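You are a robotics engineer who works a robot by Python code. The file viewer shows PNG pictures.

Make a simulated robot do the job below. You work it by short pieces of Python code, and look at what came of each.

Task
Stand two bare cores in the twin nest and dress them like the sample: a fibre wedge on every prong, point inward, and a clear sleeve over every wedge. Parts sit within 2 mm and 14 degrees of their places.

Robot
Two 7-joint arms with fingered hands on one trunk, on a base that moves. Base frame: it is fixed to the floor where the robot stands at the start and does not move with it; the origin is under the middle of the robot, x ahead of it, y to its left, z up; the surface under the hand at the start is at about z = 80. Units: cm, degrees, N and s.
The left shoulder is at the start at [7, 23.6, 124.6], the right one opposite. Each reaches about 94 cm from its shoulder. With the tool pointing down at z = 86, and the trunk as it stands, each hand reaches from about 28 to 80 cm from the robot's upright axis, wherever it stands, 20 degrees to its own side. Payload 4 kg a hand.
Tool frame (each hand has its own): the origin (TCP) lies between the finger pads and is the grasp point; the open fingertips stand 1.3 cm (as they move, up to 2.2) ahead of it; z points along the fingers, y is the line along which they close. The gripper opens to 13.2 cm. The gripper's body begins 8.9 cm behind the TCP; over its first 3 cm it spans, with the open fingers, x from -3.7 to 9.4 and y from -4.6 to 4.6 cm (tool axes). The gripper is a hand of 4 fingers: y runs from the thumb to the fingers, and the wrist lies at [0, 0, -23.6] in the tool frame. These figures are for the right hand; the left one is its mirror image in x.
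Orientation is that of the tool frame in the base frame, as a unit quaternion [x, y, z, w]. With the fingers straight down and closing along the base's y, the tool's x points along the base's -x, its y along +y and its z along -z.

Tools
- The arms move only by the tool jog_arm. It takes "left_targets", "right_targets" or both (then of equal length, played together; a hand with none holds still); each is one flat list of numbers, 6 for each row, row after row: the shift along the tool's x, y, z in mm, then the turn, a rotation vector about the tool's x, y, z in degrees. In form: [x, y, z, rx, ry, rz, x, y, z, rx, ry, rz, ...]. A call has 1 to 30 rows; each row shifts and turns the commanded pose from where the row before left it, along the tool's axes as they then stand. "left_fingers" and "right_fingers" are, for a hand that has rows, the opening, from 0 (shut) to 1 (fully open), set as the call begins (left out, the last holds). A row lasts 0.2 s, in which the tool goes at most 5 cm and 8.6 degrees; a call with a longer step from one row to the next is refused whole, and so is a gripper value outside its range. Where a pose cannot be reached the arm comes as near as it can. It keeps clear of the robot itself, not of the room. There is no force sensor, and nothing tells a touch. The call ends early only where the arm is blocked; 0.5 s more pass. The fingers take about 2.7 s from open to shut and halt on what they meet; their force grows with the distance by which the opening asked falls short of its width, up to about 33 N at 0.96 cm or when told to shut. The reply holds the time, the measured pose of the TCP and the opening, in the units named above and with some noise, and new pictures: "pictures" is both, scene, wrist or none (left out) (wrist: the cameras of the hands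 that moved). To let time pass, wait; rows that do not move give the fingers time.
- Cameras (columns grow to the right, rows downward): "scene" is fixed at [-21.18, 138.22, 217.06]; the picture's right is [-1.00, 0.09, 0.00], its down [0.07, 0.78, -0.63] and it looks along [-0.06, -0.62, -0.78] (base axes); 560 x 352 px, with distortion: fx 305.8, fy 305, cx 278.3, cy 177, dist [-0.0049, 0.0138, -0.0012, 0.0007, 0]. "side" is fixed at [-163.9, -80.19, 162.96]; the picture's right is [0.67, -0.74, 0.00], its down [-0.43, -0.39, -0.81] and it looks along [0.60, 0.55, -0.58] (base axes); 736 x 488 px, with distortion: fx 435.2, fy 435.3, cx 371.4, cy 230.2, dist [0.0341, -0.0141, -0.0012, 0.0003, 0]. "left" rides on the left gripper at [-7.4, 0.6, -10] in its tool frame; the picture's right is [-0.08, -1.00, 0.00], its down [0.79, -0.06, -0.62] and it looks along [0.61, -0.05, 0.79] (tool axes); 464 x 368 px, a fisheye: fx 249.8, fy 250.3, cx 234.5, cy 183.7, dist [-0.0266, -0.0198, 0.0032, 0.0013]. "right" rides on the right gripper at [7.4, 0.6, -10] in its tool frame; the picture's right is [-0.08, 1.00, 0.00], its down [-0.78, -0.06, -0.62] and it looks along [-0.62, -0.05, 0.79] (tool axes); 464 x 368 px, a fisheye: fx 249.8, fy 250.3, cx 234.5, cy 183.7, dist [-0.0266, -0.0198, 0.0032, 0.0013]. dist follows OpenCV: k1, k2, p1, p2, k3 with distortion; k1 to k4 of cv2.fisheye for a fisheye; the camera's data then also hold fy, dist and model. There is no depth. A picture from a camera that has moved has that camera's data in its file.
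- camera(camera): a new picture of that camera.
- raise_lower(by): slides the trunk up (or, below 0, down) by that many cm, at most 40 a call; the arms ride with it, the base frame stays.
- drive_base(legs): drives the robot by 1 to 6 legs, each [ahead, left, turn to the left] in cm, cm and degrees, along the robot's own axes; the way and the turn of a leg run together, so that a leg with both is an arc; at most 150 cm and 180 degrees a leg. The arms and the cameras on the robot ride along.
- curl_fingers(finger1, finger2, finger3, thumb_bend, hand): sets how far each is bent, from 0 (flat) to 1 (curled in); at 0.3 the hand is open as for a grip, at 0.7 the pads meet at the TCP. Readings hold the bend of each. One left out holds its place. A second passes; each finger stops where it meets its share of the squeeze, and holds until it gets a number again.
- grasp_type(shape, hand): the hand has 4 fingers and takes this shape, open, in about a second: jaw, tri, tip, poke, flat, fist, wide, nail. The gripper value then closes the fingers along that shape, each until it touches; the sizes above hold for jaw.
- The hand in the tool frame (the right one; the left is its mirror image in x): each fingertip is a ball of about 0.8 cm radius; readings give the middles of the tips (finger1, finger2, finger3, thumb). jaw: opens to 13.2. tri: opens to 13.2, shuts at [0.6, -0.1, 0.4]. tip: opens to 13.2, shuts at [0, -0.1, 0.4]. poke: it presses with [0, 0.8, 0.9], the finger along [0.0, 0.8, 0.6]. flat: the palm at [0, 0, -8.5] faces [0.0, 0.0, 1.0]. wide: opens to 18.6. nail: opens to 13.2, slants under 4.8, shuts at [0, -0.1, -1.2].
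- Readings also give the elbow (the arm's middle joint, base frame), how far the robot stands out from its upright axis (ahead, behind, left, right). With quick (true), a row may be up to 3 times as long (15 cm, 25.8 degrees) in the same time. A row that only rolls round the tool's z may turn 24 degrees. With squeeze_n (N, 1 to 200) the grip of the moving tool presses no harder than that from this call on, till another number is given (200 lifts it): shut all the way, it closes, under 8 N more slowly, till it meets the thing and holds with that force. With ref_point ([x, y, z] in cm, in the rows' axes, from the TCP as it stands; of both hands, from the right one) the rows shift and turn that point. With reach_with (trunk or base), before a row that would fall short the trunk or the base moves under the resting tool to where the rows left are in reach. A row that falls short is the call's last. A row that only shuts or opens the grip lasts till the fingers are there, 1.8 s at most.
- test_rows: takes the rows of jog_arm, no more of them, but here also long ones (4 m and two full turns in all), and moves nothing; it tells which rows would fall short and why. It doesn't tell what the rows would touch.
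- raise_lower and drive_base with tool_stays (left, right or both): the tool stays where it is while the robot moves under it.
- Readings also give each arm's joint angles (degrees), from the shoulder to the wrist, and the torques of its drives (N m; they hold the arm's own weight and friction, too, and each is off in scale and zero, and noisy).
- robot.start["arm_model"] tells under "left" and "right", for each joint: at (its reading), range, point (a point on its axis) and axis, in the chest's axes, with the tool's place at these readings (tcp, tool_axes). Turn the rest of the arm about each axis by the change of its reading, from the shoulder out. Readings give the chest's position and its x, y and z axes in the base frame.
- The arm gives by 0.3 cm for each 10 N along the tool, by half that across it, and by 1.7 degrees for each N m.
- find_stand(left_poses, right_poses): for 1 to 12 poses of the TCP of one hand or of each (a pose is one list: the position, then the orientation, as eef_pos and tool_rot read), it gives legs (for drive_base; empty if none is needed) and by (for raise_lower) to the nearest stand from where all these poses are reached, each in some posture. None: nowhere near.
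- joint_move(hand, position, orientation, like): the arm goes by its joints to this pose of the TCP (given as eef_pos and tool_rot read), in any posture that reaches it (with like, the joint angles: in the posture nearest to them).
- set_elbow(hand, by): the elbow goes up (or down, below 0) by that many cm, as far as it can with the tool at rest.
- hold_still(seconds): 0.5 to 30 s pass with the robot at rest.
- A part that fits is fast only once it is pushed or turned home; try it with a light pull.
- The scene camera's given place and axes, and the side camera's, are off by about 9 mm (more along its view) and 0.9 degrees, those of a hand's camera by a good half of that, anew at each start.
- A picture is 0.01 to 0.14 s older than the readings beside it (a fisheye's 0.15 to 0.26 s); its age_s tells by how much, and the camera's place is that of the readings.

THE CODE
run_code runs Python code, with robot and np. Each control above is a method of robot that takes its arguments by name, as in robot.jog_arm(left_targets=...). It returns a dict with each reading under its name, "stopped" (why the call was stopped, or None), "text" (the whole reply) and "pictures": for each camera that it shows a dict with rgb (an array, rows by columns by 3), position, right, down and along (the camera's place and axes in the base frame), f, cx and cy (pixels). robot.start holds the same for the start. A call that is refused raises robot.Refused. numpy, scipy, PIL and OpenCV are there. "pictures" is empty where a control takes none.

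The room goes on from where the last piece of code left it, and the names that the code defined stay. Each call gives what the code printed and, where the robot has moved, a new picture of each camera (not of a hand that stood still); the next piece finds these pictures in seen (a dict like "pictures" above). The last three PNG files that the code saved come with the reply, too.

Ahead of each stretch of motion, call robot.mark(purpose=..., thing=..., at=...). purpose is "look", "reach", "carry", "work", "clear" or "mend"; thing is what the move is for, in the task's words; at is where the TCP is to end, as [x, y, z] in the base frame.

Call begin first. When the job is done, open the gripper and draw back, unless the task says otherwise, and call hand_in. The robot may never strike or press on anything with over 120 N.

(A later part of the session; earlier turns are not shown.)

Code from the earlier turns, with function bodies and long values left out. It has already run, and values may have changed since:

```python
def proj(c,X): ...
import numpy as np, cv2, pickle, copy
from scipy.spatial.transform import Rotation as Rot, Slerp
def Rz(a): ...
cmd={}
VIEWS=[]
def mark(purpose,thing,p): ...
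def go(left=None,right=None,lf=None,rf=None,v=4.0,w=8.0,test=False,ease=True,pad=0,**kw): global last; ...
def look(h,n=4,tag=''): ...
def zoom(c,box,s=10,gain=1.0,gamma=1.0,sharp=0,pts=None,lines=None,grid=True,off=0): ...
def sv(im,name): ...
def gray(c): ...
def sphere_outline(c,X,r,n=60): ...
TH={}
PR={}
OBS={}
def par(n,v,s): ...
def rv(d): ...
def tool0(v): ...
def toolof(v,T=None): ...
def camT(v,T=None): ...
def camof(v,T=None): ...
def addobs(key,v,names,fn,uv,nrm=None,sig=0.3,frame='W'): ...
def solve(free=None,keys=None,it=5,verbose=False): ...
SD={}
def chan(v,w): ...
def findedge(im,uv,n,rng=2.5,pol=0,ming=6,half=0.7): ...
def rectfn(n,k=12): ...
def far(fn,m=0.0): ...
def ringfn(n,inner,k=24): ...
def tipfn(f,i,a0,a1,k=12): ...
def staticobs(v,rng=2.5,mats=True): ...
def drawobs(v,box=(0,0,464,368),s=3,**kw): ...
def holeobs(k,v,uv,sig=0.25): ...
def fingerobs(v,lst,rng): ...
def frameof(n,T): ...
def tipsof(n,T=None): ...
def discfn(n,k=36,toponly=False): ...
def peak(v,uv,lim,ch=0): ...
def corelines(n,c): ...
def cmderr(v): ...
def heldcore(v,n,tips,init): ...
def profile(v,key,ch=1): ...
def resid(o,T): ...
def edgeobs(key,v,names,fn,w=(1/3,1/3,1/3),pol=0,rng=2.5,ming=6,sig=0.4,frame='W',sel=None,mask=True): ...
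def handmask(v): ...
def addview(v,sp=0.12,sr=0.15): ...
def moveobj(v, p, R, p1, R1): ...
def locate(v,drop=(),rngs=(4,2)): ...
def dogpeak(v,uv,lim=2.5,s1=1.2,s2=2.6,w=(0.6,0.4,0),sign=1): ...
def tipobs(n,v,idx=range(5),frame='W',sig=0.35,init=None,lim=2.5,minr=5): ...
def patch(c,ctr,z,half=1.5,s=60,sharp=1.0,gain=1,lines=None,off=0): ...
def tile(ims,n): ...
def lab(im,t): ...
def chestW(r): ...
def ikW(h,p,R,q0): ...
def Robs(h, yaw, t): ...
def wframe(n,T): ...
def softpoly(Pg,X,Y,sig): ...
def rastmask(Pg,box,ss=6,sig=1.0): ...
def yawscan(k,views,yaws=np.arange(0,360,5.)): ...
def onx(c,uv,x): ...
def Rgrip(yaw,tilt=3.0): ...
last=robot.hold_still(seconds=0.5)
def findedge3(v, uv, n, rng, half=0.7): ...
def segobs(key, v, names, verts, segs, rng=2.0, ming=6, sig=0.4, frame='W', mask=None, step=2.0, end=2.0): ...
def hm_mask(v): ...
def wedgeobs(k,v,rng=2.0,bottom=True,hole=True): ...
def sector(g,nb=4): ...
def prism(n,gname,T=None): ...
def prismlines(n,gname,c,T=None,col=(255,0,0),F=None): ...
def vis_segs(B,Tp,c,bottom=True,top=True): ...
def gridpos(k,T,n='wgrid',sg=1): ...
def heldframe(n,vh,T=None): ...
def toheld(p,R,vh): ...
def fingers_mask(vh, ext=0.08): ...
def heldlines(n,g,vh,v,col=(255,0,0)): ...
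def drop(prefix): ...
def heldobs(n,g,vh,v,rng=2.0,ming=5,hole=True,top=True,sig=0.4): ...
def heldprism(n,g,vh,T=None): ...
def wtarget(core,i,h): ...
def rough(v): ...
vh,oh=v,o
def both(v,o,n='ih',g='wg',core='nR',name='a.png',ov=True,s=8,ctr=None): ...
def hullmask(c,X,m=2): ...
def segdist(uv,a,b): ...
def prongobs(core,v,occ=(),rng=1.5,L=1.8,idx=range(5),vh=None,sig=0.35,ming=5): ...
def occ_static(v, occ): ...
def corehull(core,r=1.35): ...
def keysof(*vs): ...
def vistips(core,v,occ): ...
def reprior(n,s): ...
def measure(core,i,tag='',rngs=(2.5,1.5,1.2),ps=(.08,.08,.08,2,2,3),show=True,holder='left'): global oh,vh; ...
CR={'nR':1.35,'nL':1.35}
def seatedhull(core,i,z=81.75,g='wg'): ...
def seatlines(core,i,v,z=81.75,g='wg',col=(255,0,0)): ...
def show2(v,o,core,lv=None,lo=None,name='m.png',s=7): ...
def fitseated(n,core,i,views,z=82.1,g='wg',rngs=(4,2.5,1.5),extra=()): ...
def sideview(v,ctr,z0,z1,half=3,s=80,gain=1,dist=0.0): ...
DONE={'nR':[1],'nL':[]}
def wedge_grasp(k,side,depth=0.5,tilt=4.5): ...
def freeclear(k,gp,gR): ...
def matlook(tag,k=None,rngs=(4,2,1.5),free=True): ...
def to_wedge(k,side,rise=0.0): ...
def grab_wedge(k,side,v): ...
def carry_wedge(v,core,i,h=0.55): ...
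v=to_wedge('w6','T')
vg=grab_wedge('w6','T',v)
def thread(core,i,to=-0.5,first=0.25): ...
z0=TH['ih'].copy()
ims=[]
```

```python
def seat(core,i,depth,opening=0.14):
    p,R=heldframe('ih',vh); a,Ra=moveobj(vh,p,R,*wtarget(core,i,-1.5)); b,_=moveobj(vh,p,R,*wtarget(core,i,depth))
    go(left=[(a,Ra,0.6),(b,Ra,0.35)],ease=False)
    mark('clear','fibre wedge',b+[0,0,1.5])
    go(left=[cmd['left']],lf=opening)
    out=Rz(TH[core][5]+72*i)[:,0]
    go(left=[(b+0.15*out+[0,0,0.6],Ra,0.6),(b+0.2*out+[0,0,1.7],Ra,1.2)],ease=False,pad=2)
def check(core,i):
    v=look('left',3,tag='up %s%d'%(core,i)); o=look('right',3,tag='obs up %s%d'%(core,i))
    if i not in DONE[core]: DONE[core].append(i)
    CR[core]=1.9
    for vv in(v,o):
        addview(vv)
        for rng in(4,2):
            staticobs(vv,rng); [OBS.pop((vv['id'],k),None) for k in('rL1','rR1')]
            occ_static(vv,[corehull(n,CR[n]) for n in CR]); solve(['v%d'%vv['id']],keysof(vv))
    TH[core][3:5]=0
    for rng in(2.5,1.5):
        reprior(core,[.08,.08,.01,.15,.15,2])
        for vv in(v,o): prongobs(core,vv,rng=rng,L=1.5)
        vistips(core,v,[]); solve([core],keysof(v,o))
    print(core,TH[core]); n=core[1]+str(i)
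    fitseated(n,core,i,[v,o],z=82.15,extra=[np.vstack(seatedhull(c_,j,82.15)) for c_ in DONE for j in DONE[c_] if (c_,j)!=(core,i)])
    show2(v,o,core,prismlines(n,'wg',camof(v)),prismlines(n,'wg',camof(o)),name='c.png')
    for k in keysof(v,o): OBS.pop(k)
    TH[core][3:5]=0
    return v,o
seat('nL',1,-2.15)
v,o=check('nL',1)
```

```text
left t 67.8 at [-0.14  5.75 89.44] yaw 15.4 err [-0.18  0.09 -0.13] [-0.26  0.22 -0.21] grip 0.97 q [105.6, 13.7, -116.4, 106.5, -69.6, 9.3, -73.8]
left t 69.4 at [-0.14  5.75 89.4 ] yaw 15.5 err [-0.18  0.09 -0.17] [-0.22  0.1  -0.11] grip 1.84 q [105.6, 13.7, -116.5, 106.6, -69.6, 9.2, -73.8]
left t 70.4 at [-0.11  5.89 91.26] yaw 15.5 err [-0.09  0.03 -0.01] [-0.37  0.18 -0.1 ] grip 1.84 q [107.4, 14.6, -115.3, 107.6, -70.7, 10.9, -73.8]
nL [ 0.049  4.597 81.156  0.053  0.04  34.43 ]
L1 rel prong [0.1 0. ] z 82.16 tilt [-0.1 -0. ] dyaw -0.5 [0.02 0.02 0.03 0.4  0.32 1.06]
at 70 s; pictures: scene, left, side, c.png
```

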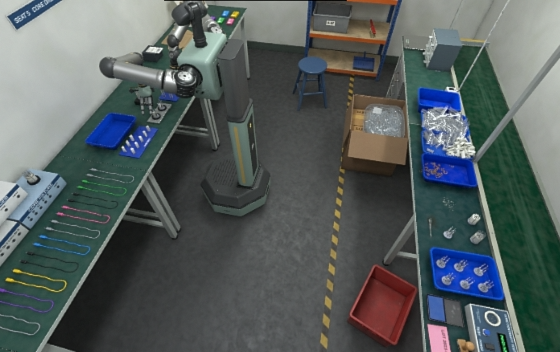

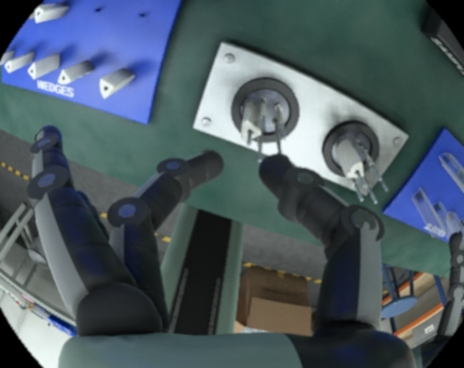

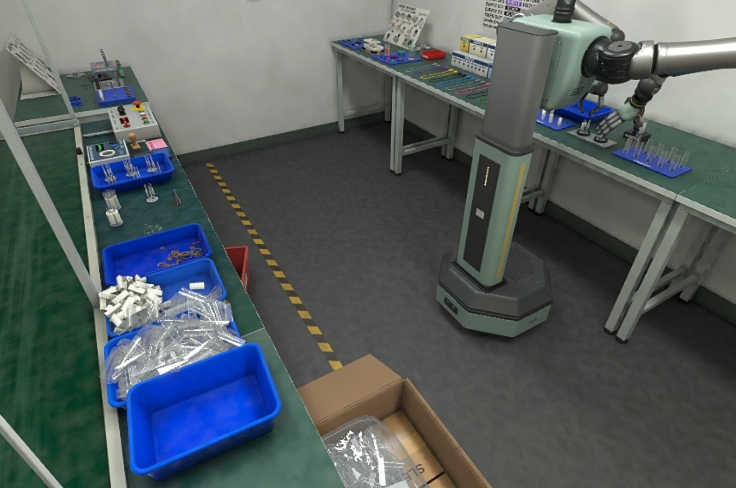

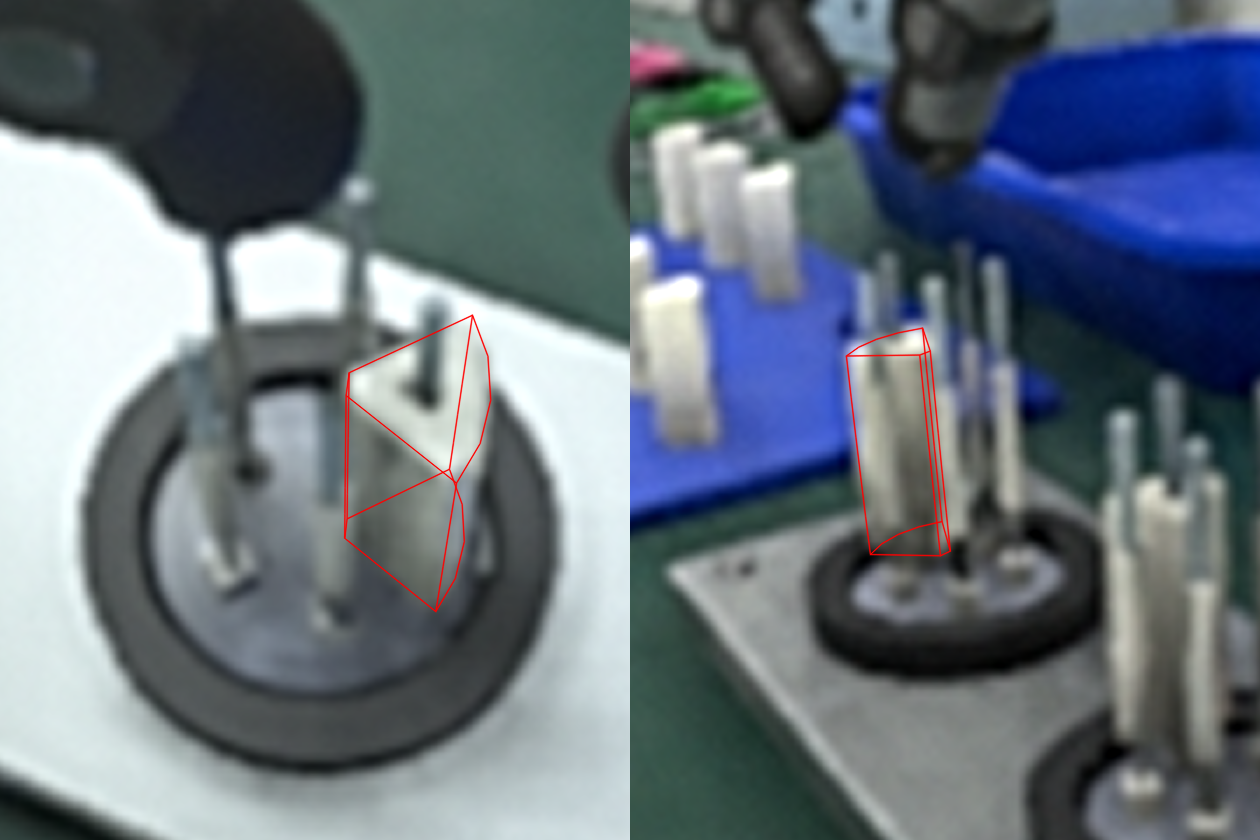

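```python
wedge_grasp.__defaults__=(0.5,5.0)
for k in('w8','w9'):
    gp,gR,psi=wedge_grasp(k,'F'); print(k,psi,freeclear(k,gp,gR),ikW('left',gp,gR,last['left_joint angles'])[0].round())
v=to_wedge('w8','F'); print(TH['w8'],cmderr(v))
sv(drawobs(v,(100,50,400,240),4,sharp=1),'a.png')
```

```text
w8 -33.09515522494787 (np.float64(0.72), 'tray') [  99.   52. -119.  103.  -69.   -4. -163.]
w9 -41.69765977276375 (np.float64(1.44), 'tray') [ 116.   48. -147.  103.  -52.    4. -172.]
w8 psi -33 spare finger clearance (np.float64(0.72), 'tray')
left t 73.8 at [ 5.11 32.62 87.29] yaw -33.0 err [-0.16  0.   -0.15] [0.07 0.05 0.14] grip 2.67 q [109.9, 49.3, -130.2, 105.8, -64.7, 1.0, -159.4]
[ 4.952 32.64  56.81 ] (array([-0.223,  0.048, -0.235]), array([0.075, 0.128, 0.163]))
at 74 s; pictures: scene, left, side, a.png
```

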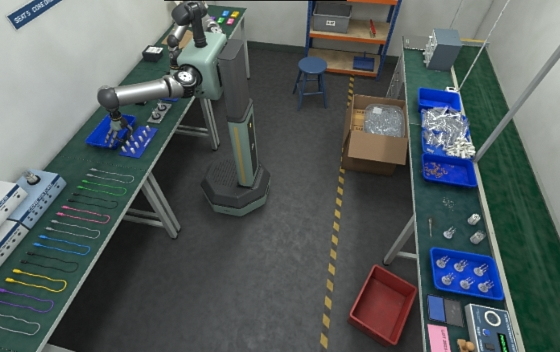

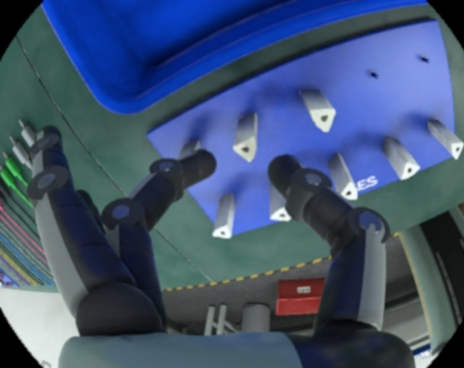

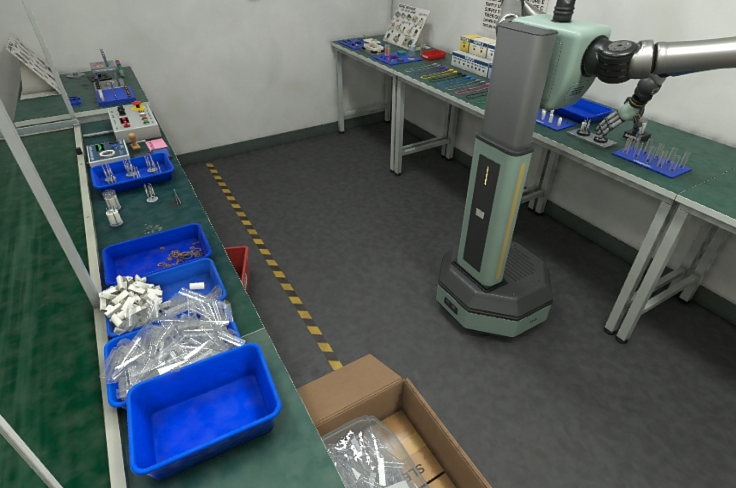

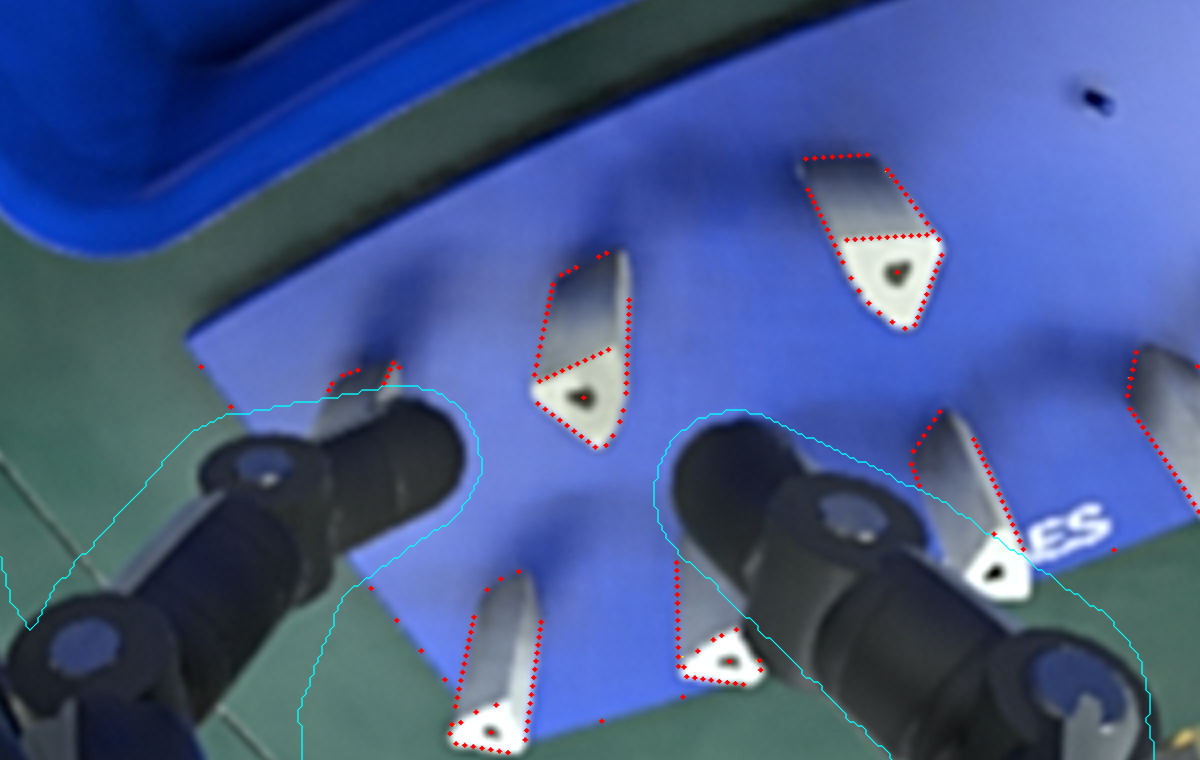

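```python
def vis_mask_parts(v,holder):
    pass
vg=grab_wedge('w8','F',v)
carry_wedge(vg,'nR',3)
off,rot=measure('nR',3,'hover R3',rngs=(4,2.5,1.5,1.2),ps=(.15,.15,.12,4,4,5))
```

```text
psi -33.2 e [-0.223  0.048 -0.235] [0.075 0.128 0.163]
left t 74.8 at [ 5.23 32.96 84.54] yaw -33.3 err [-0.04  0.23 -0.25] [-0.2   0.13  0.03] grip 2.67 q [104.3, 50.5, -126.8, 103.7, -64.3, -1.8, -162.0]
left t 76.3 at [ 5.25 32.92 84.56] yaw -33.3 err [-0.02  0.18 -0.23] [-0.2   0.13  0.03] grip 0.95 q [104.3, 50.4, -126.8, 103.7, -64.3, -1.7, -162.0]
tips [[-2.29, 9.02, -0.35], [-0.05, 1.23, 0.43], [2.36, 8.88, -0.17], [-0.01, -1.32, 0.35]]
expected in hand [-0.04  -0.522 -3.954 -4.651  0.19  90.264]
ih [-0.07  -0.528 -3.943 -7.469 -0.586 92.688] [0.818]
left t 80.3 at [-0.62 -5.   92.4 ] yaw -44.2 err [-0.29  0.41 -0.16] [-0.18 -0.04  0.12] grip 0.95 q [109.9, -3.3, -113.5, 99.6, -69.5, 11.8, -122.9]
yaw -44.38138145807467
hover R3 offset [0.058 0.018 0.859] rot [ 3.7 -1.  -2.3] | ih [ 0.016 -0.323 -3.718 -4.154  1.286 90.458] sq [0.792] core [ 0.09  -4.307 81.165 -0.119 -0.009 12.661] rms [0.66 0.34] cmderr [-0.388  0.13  -0.087]
at 80 s; pictures: scene, left, side, g.png, m.png
```

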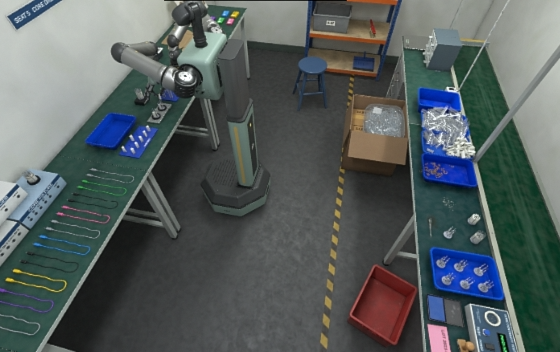

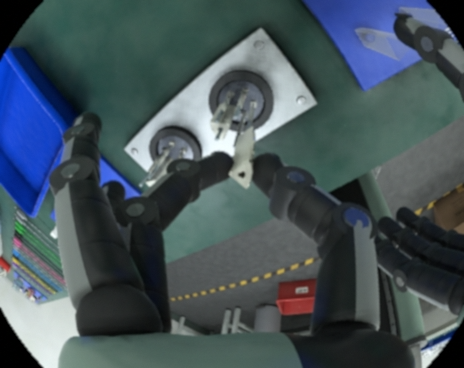

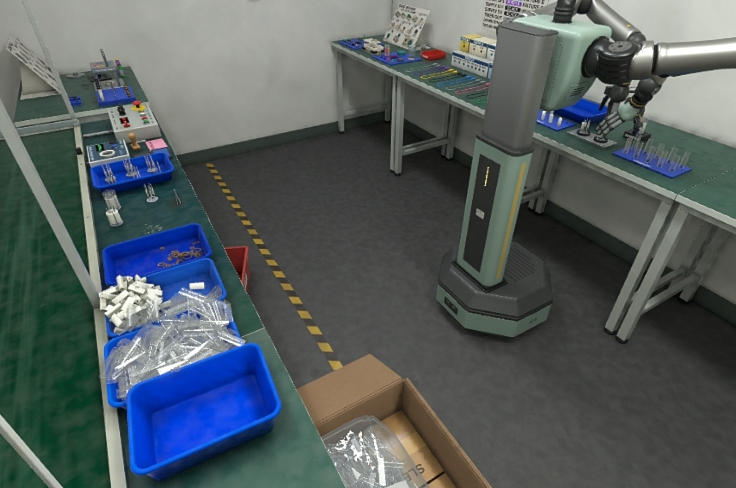

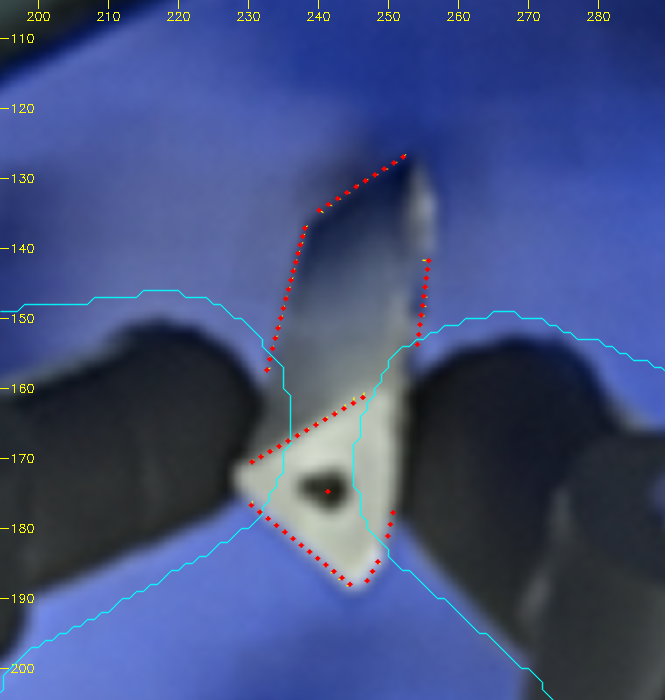

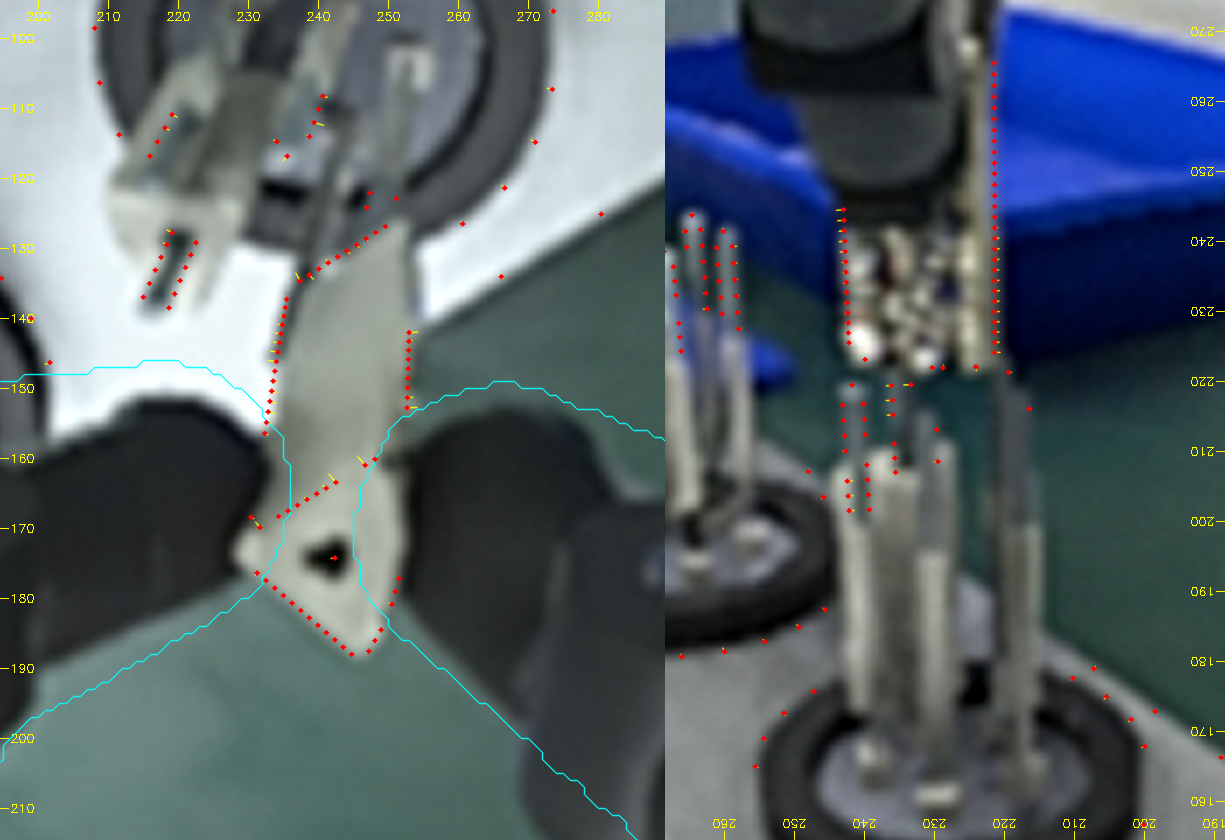

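```python
both(vh,oh,name='a.png',s=9); both(vh,oh,name='b.png',ov=False,s=9)
```

```text
at 80 s; pictures: a.png, b.png
```

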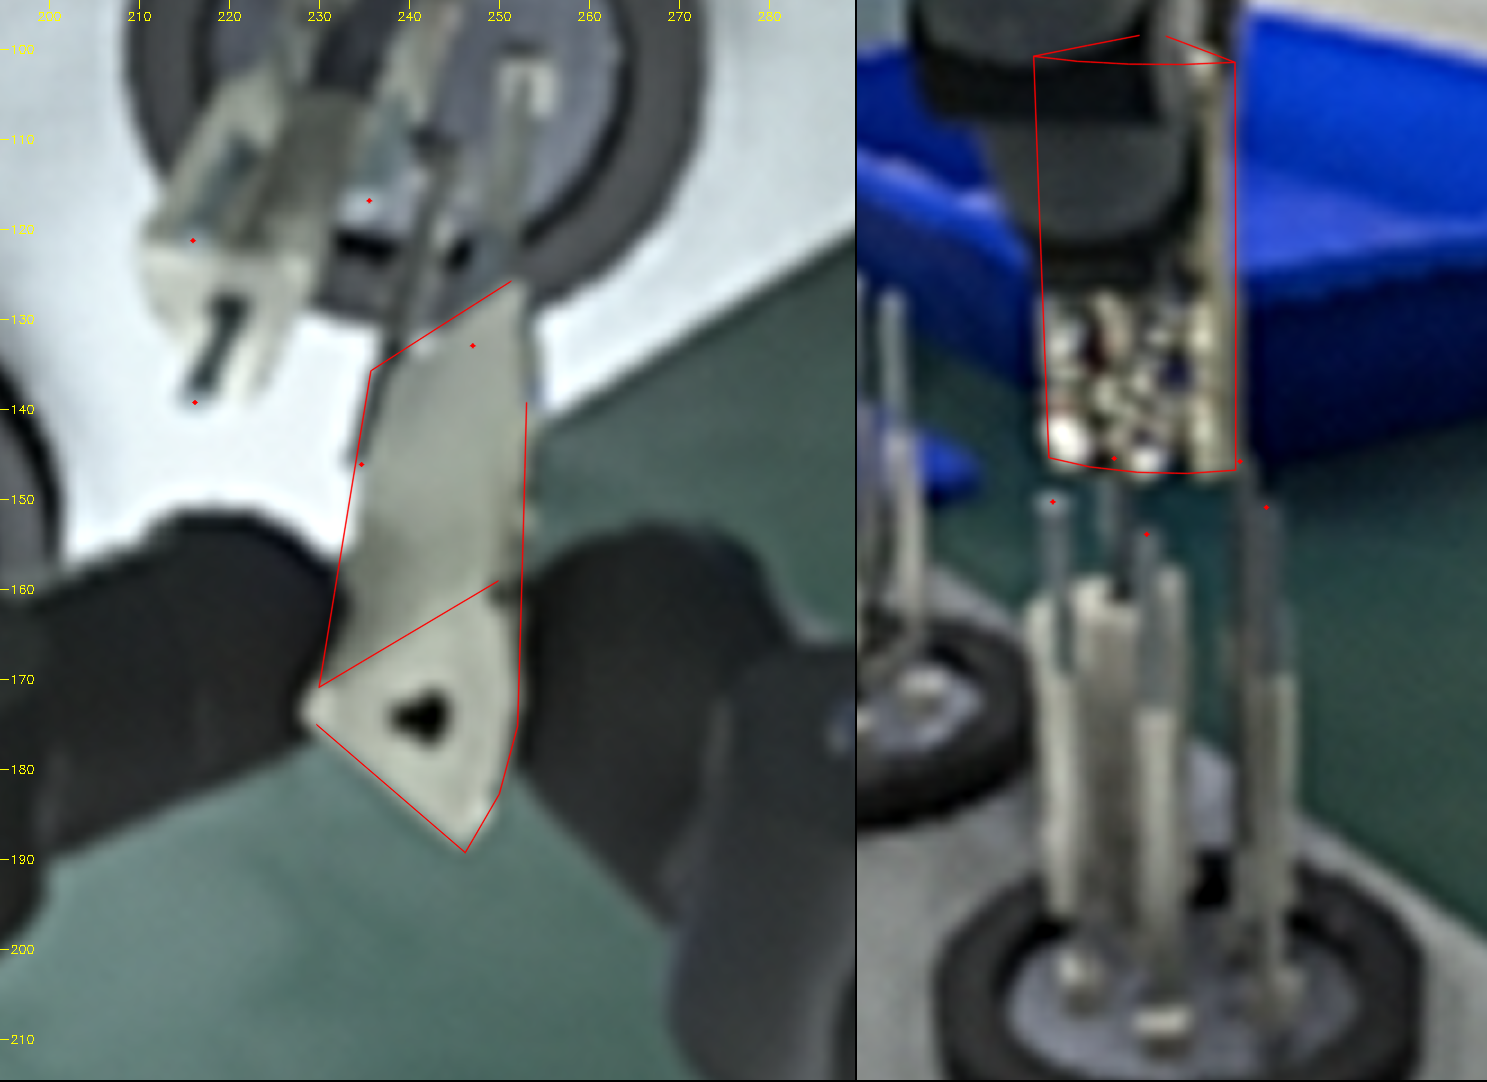

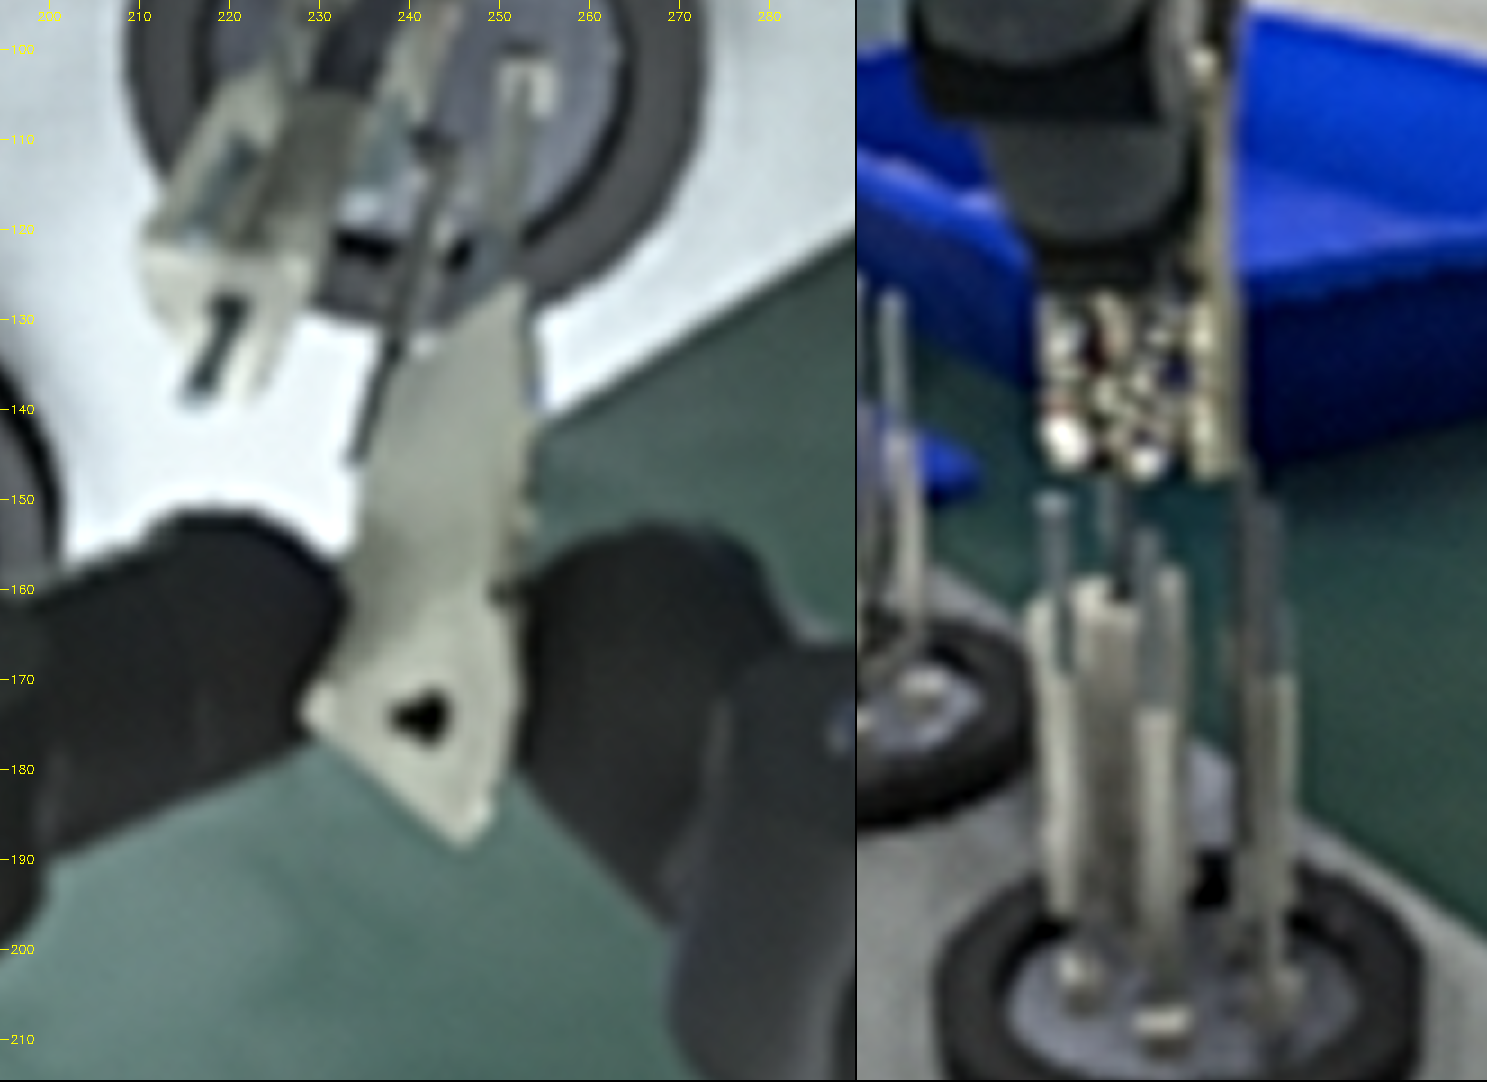

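```python
def prongmask(c,m=2.2,front=None):
    pl=[(proj(c,t),proj(c,t-[0,0,5.8]),250/np.linalg.norm(t-c['position'])) for t in np.vstack([tipsof('nR'),tipsof('nL')])]
    def f(uv):
        h=np.zeros(len(uv),bool)
        for a,b,s in pl: h|=segdist(uv,a,b)<0.15*s+m
        return h
    return f
def heldobs(n,g,vh,v,rng=2.0,ming=5,hole=True,top=True,sig=0.4):
    c=camof(v); B,Tp=heldprism(n,g,vh); nm=[n,g,'sq']+(['v%d'%vh['id']] if v is not vh else [])
    segs=vis_segs(B,Tp,c,top=top); verts=lambda T:np.vstack(heldprism(n,g,vh,T))
    tops=[s for s in segs if min(s)>=7]; vert=[s for s in segs if s[1]==s[0]+7]; bot=[s for s in segs if max(s)<7]
    fm=fingers_mask(vh); pm=prongmask(c,2.2); pb=prongmask(c,0.3)
    k=segobs(n+'s',v,nm,verts,vert,rng,ming,sig,mask=lambda X,uv,c:fm(X,uv,c)|pm(uv),step=1.5)
    OBS.pop((v['id'],n+'b'),None)
    if bot: k+=segobs(n+'b',v,nm,verts,bot,rng,ming,sig*(1 if v is vh else 0.8),mask=lambda X,uv,c:fm(X,uv,c)|pb(uv),step=1.2,end=1.2)
    if tops: k+=segobs(n+'t',v,nm,verts,tops,rng,ming,sig,mask=None if v is vh else fm,step=1.5)
    if hole and v is vh:
        def hf(T,c):
            p,R=heldframe(n,vh,T); return (p+R@[T['ho'][0],0,T[g][4]])[None]
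        q,z,ok=dogpeak(v,proj(c,hf(TH,c))[0],max(rng,2),2.2,4.4,sign=-1)
        if ok and z>3: addobs(n+'h',v,nm+['ho'],hf,[q],None,0.25)
    return k
def measure(core,i,tag='',rngs=(2.5,1.5,1.2),ps=(.08,.08,.08,2,2,3),show=True,holder='left',views=None):
    global vh,oh
    if views is None:
        v=look(holder,3,tag=tag); o=look('right' if holder=='left' else 'left',3,tag='obs '+tag); addview(v); addview(o)
        po_,Ro_=toolof(oh); p0_,R0_=tool0(o); par('v%d'%o['id'],np.r_[po_-p0_,Rot.from_matrix(Ro_@R0_.T).as_rotvec(degrees=True)],[.05]*3+[.1]*3)
    else: v,o=views
    reprior('ih',ps); reprior('sq',0.025)
    for n in('nR','nL'): TH[n][3:5]=0; reprior(n,[.04,.04,.01,.1,.1,1.0] if n==core else [.015,.015,.005,.02,.02,.3])
    fr=['v%d'%v['id'],'v%d'%o['id']]
    for vv in(v,o):
        for rng in((4,2) if vv is v else (2,)):
            staticobs(vv,rng); [OBS.pop((vv['id'],k),None) for k in('rL1','rR1')]
            occ_static(vv,[np.vstack(heldprism('ih','wg',v)),corehull('nR',CR['nR']),corehull('nL',CR['nL'])]); solve(['v%d'%vv['id']],keysof(vv))
    for rng in rngs:
        W_=[np.vstack(heldprism('ih','wg',v))]
        for vv in(v,o):
            heldobs('ih','wg',v,vv,rng)
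            for n in('nR','nL'): prongobs(n,vv,W_,rng=min(rng,1.5),vh=v,L=1.6)
        for n in('nR','nL'): vistips(n,v,W_)
        solve(['ih','sq','nR','nL']+fr,keysof(v,o),it=4)
    vh,oh=v,o
    p,R=heldframe('ih',v); tp_,tR_=wtarget(core,i,0); off=p-tp_; rot=Rot.from_matrix(R@tR_.T).as_rotvec(degrees=True)
    rm=[np.sqrt(np.mean(np.minimum(np.concatenate([resid(OBS[k],TH) for k in keysof(vv) if k[1].startswith('ih')] or [np.zeros(1)])**2,2))) for vv in(v,o)]
    print(tag,'offset',off,'rot',rot.round(1),'| ih',TH['ih'],'sd',SD['ih'].round(2),'sq',TH['sq'],'core',TH[core],'rms',np.round(rm,2),'cmderr',cmderr(v)[0])
    if show:
        u=proj(camof(o),tipsof(core).mean(0)).round().astype(int)
        A=drawobs(v,(195,95,290,215),7,sharp=1); B=drawobs(o,(u[0]-40,u[1]-65,u[0]+40,u[1]+55),7,sharp=1,gain=1.5)[::-1,::-1]; sv(np.hstack([A,B]),'m.png')
    for k in keysof(v,o): OBS.pop(k)
    return off,rot
TH['ih'][:]=[-0.03,-0.5,-3.85,-7,0,92]; TH['sq'][:]=0.82
off,rot=measure('nR',3,'hover R3',rngs=(2.5,2,1.5,1.2),ps=(.15,.15,.12,3,3,4),views=(vh,oh))
both(vh,oh,name='a.png',s=8)
```

```text
hover R3 offset [ 0.025 -0.011  0.867] rot [ 2.8 -0.8  0.2] | ih [ 0.039 -0.365 -3.706 -5.004  0.956 93.384] sd [0.02 0.01 0.03 0.21 0.26 0.84] sq [0.757] core [ 0.091 -4.297 81.165 -0.022 -0.003 13.014] rms [0.48 0.39] cmderr [-0.407  0.146 -0.086]
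at 80 s; pictures: m.png, a.png
```

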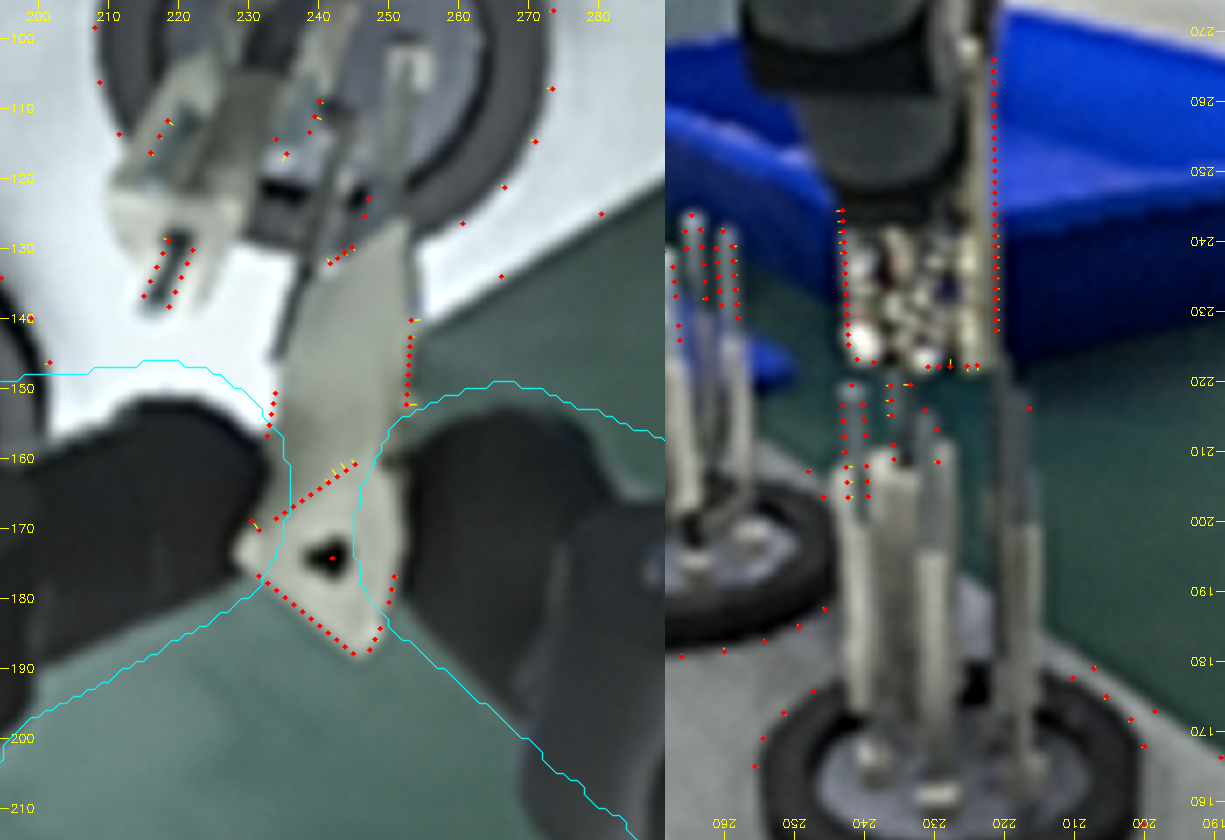

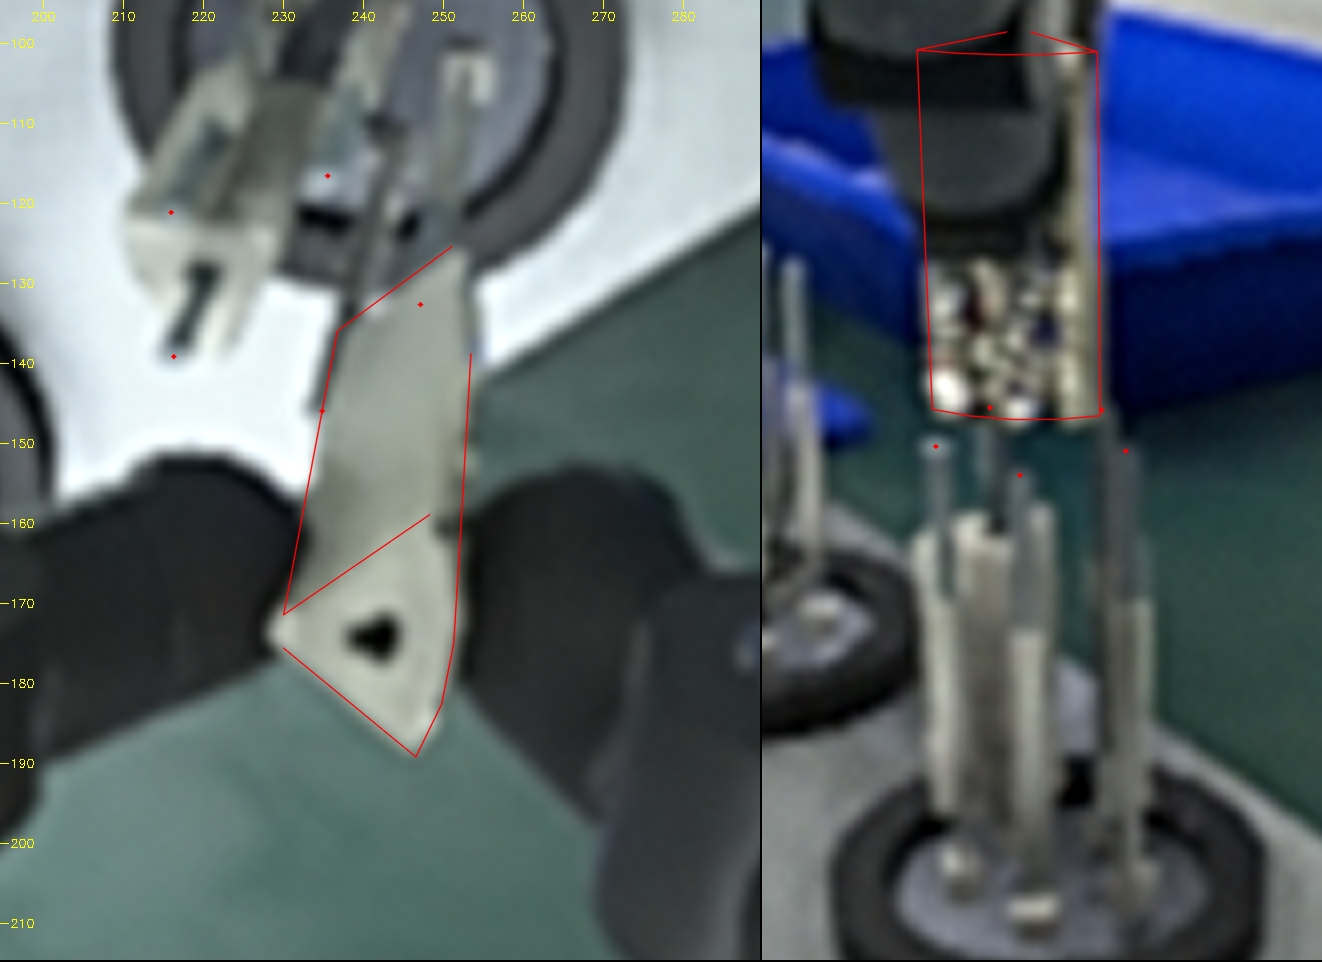

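```python
TH['ih'][:]=[0.03,-0.395,-3.77,-5.7,0.6,92.5]; TH['sq'][:]=0.8; z0=TH['ih'].copy()
p,R=heldframe('ih',vh); print(p-wtarget('nR',3,0)[0])
thread('nR',3)
off,rot=measure('nR',3,'in R3',rngs=(3,2,1.5),ps=(.1,.1,.15,3,3,4)); print('in-hand change',TH['ih']-z0)
```

```text
[ 0.003 -0.02   0.8  ]
left t 81.6 at [-0.63 -4.97 91.2 ] yaw -43.5 err [-0.34  0.28 -0.07] [0.32 0.07 0.14] grip 0.95 q [108.2, -2.0, -114.2, 99.8, -67.8, 10.3, -122.9]
in R3 offset [-0.018  0.072 -0.475] rot [-0.4  0.7  4.4] | ih [ 0.076 -0.481 -3.68  -6.832  0.512 94.885] sd [0.02 0.01 0.03 0.23 0.33 0.82] sq [0.753] core [ 0.15  -4.301 81.165 -0.006  0.048 11.068] rms [0.41 0.31] cmderr [-0.358  0.309 -0.141]
in-hand change [ 0.046 -0.086  0.09  -1.132 -0.088  2.385]
at 82 s; pictures: scene, left, side, m.png
```

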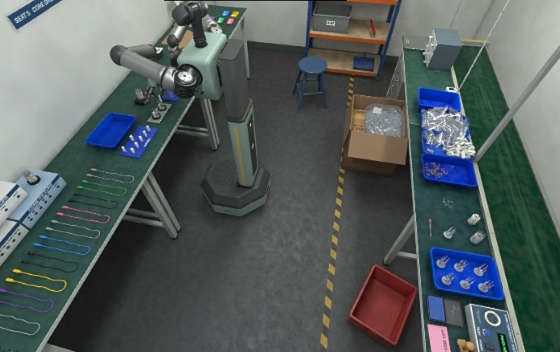

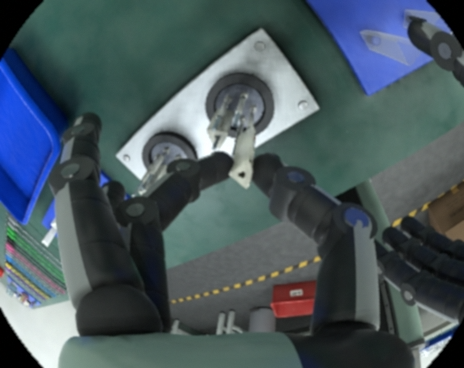

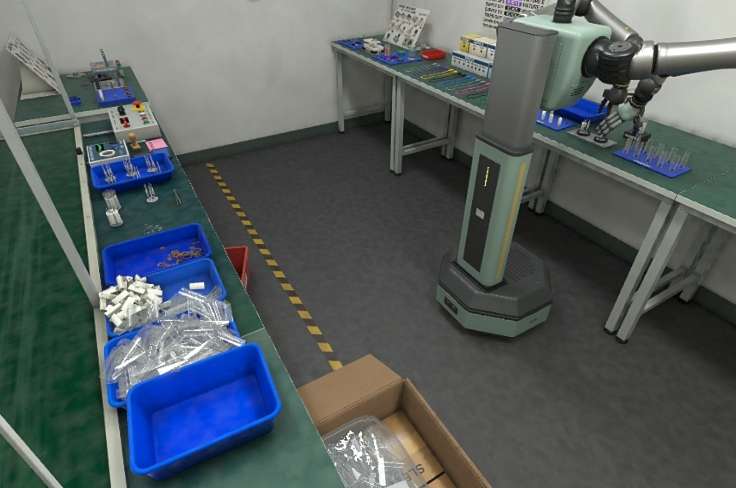

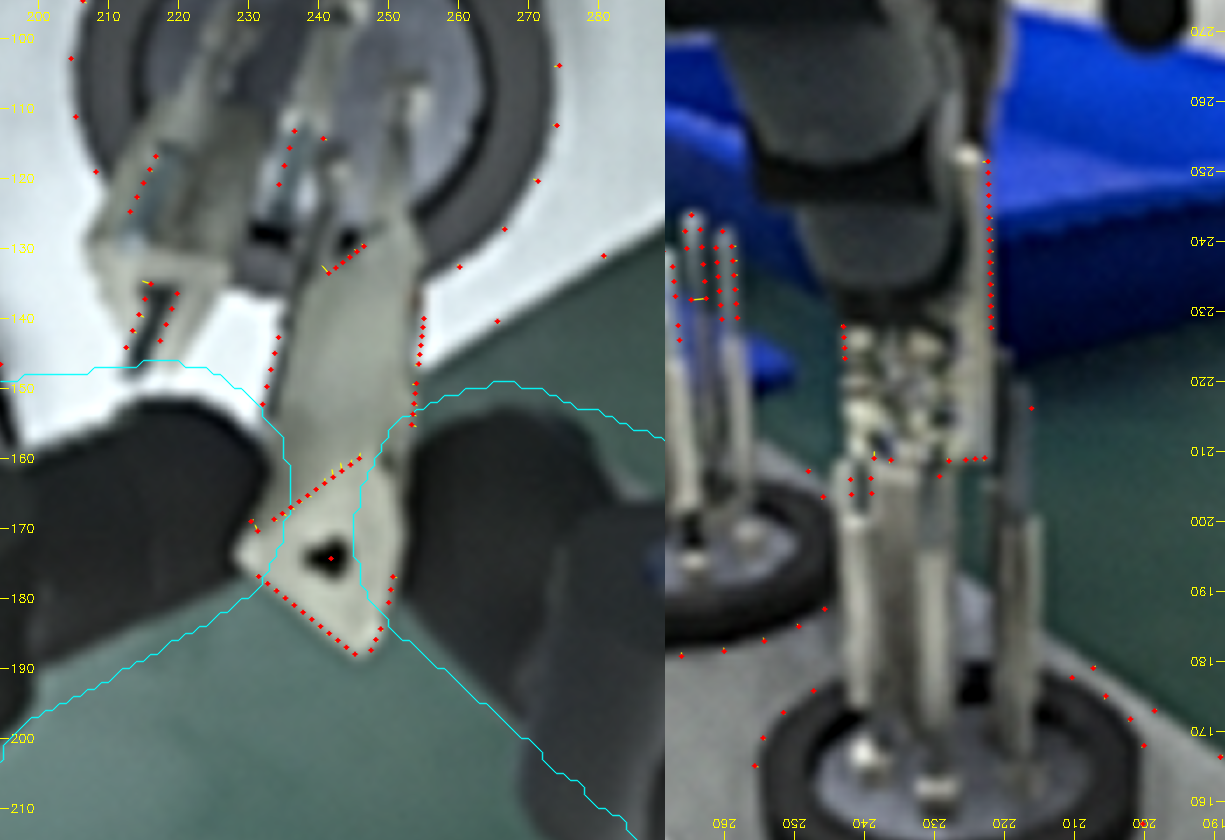

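```python
def slip(a,b):
    A=gray(a)[163:186,234:249]; B=gray(b)[150:205,220:262]
    def hole(v): return dogpeak(v,np.array([241.5,177.]),7,2.2,4.4,sign=-1)[0]
    return hole(b)-hole(a)
def seat(core,i,depth,off,opening=0.14):
    p0,R0=cmd['left']; lat=np.r_[-0.6*np.clip(off[:2],-.1,.1),0]
    a=p0+lat+[0,0,-1.5-off[2]]; b=p0+lat+[0,0,depth-off[2]]
    go(left=[(a,R0,0.6),(b,R0,0.35)],ease=False)
    mark('clear','fibre wedge',b+[0,0,1.7])
    go(left=[cmd['left']],lf=opening)
    out=Rz(TH[core][5]+72*i)[:,0]
    go(left=[(b+0.15*out+[0,0,0.6],R0,0.6),(b+0.2*out+[0,0,1.7],R0,1.2)],ease=False,pad=2)
print(slip(VIEWS[vh['id']-2],vh))
TH['nR'][:]=[0.1,-4.31,81.163,0,0,12.8]
seat('nR',3,-2.3,off+[0,0,-0.05])
v,o=check('nR',3)
```

```text
[0. 0.]
left t 83.0 at [-0.48 -5.17 89.39] yaw -43.5 err [-0.19  0.12 -0.1 ] [0.32 0.07 0.14] grip 0.91 q [106.4, -2.8, -115.6, 98.4, -66.8, 8.9, -123.3]
left t 84.5 at [-0.48 -5.18 89.4 ] yaw -43.5 err [-0.2   0.11 -0.09] [0.32 0.07 0.14] grip 1.76 q [106.4, -2.8, -115.5, 98.4, -66.8, 8.9, -123.3]
left t 85.5 at [-0.71 -5.25 91.2 ] yaw -43.5 err [-0.29  0.19  0.01] [0.32 0.07 0.14] grip 1.76 q [108.2, -2.2, -114.1, 99.4, -67.9, 10.4, -123.0]
nR [ 0.139 -4.309 81.16  -0.007 -0.098 13.129]
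R3 rel prong [ 0.04 -0.23] z 82.19 tilt [-3.3 -0.6] dyaw 17.8 [0.01 0.02 0.02 0.36 0.24 0.94]
at 86 s; pictures: scene, left, side, c.png
```

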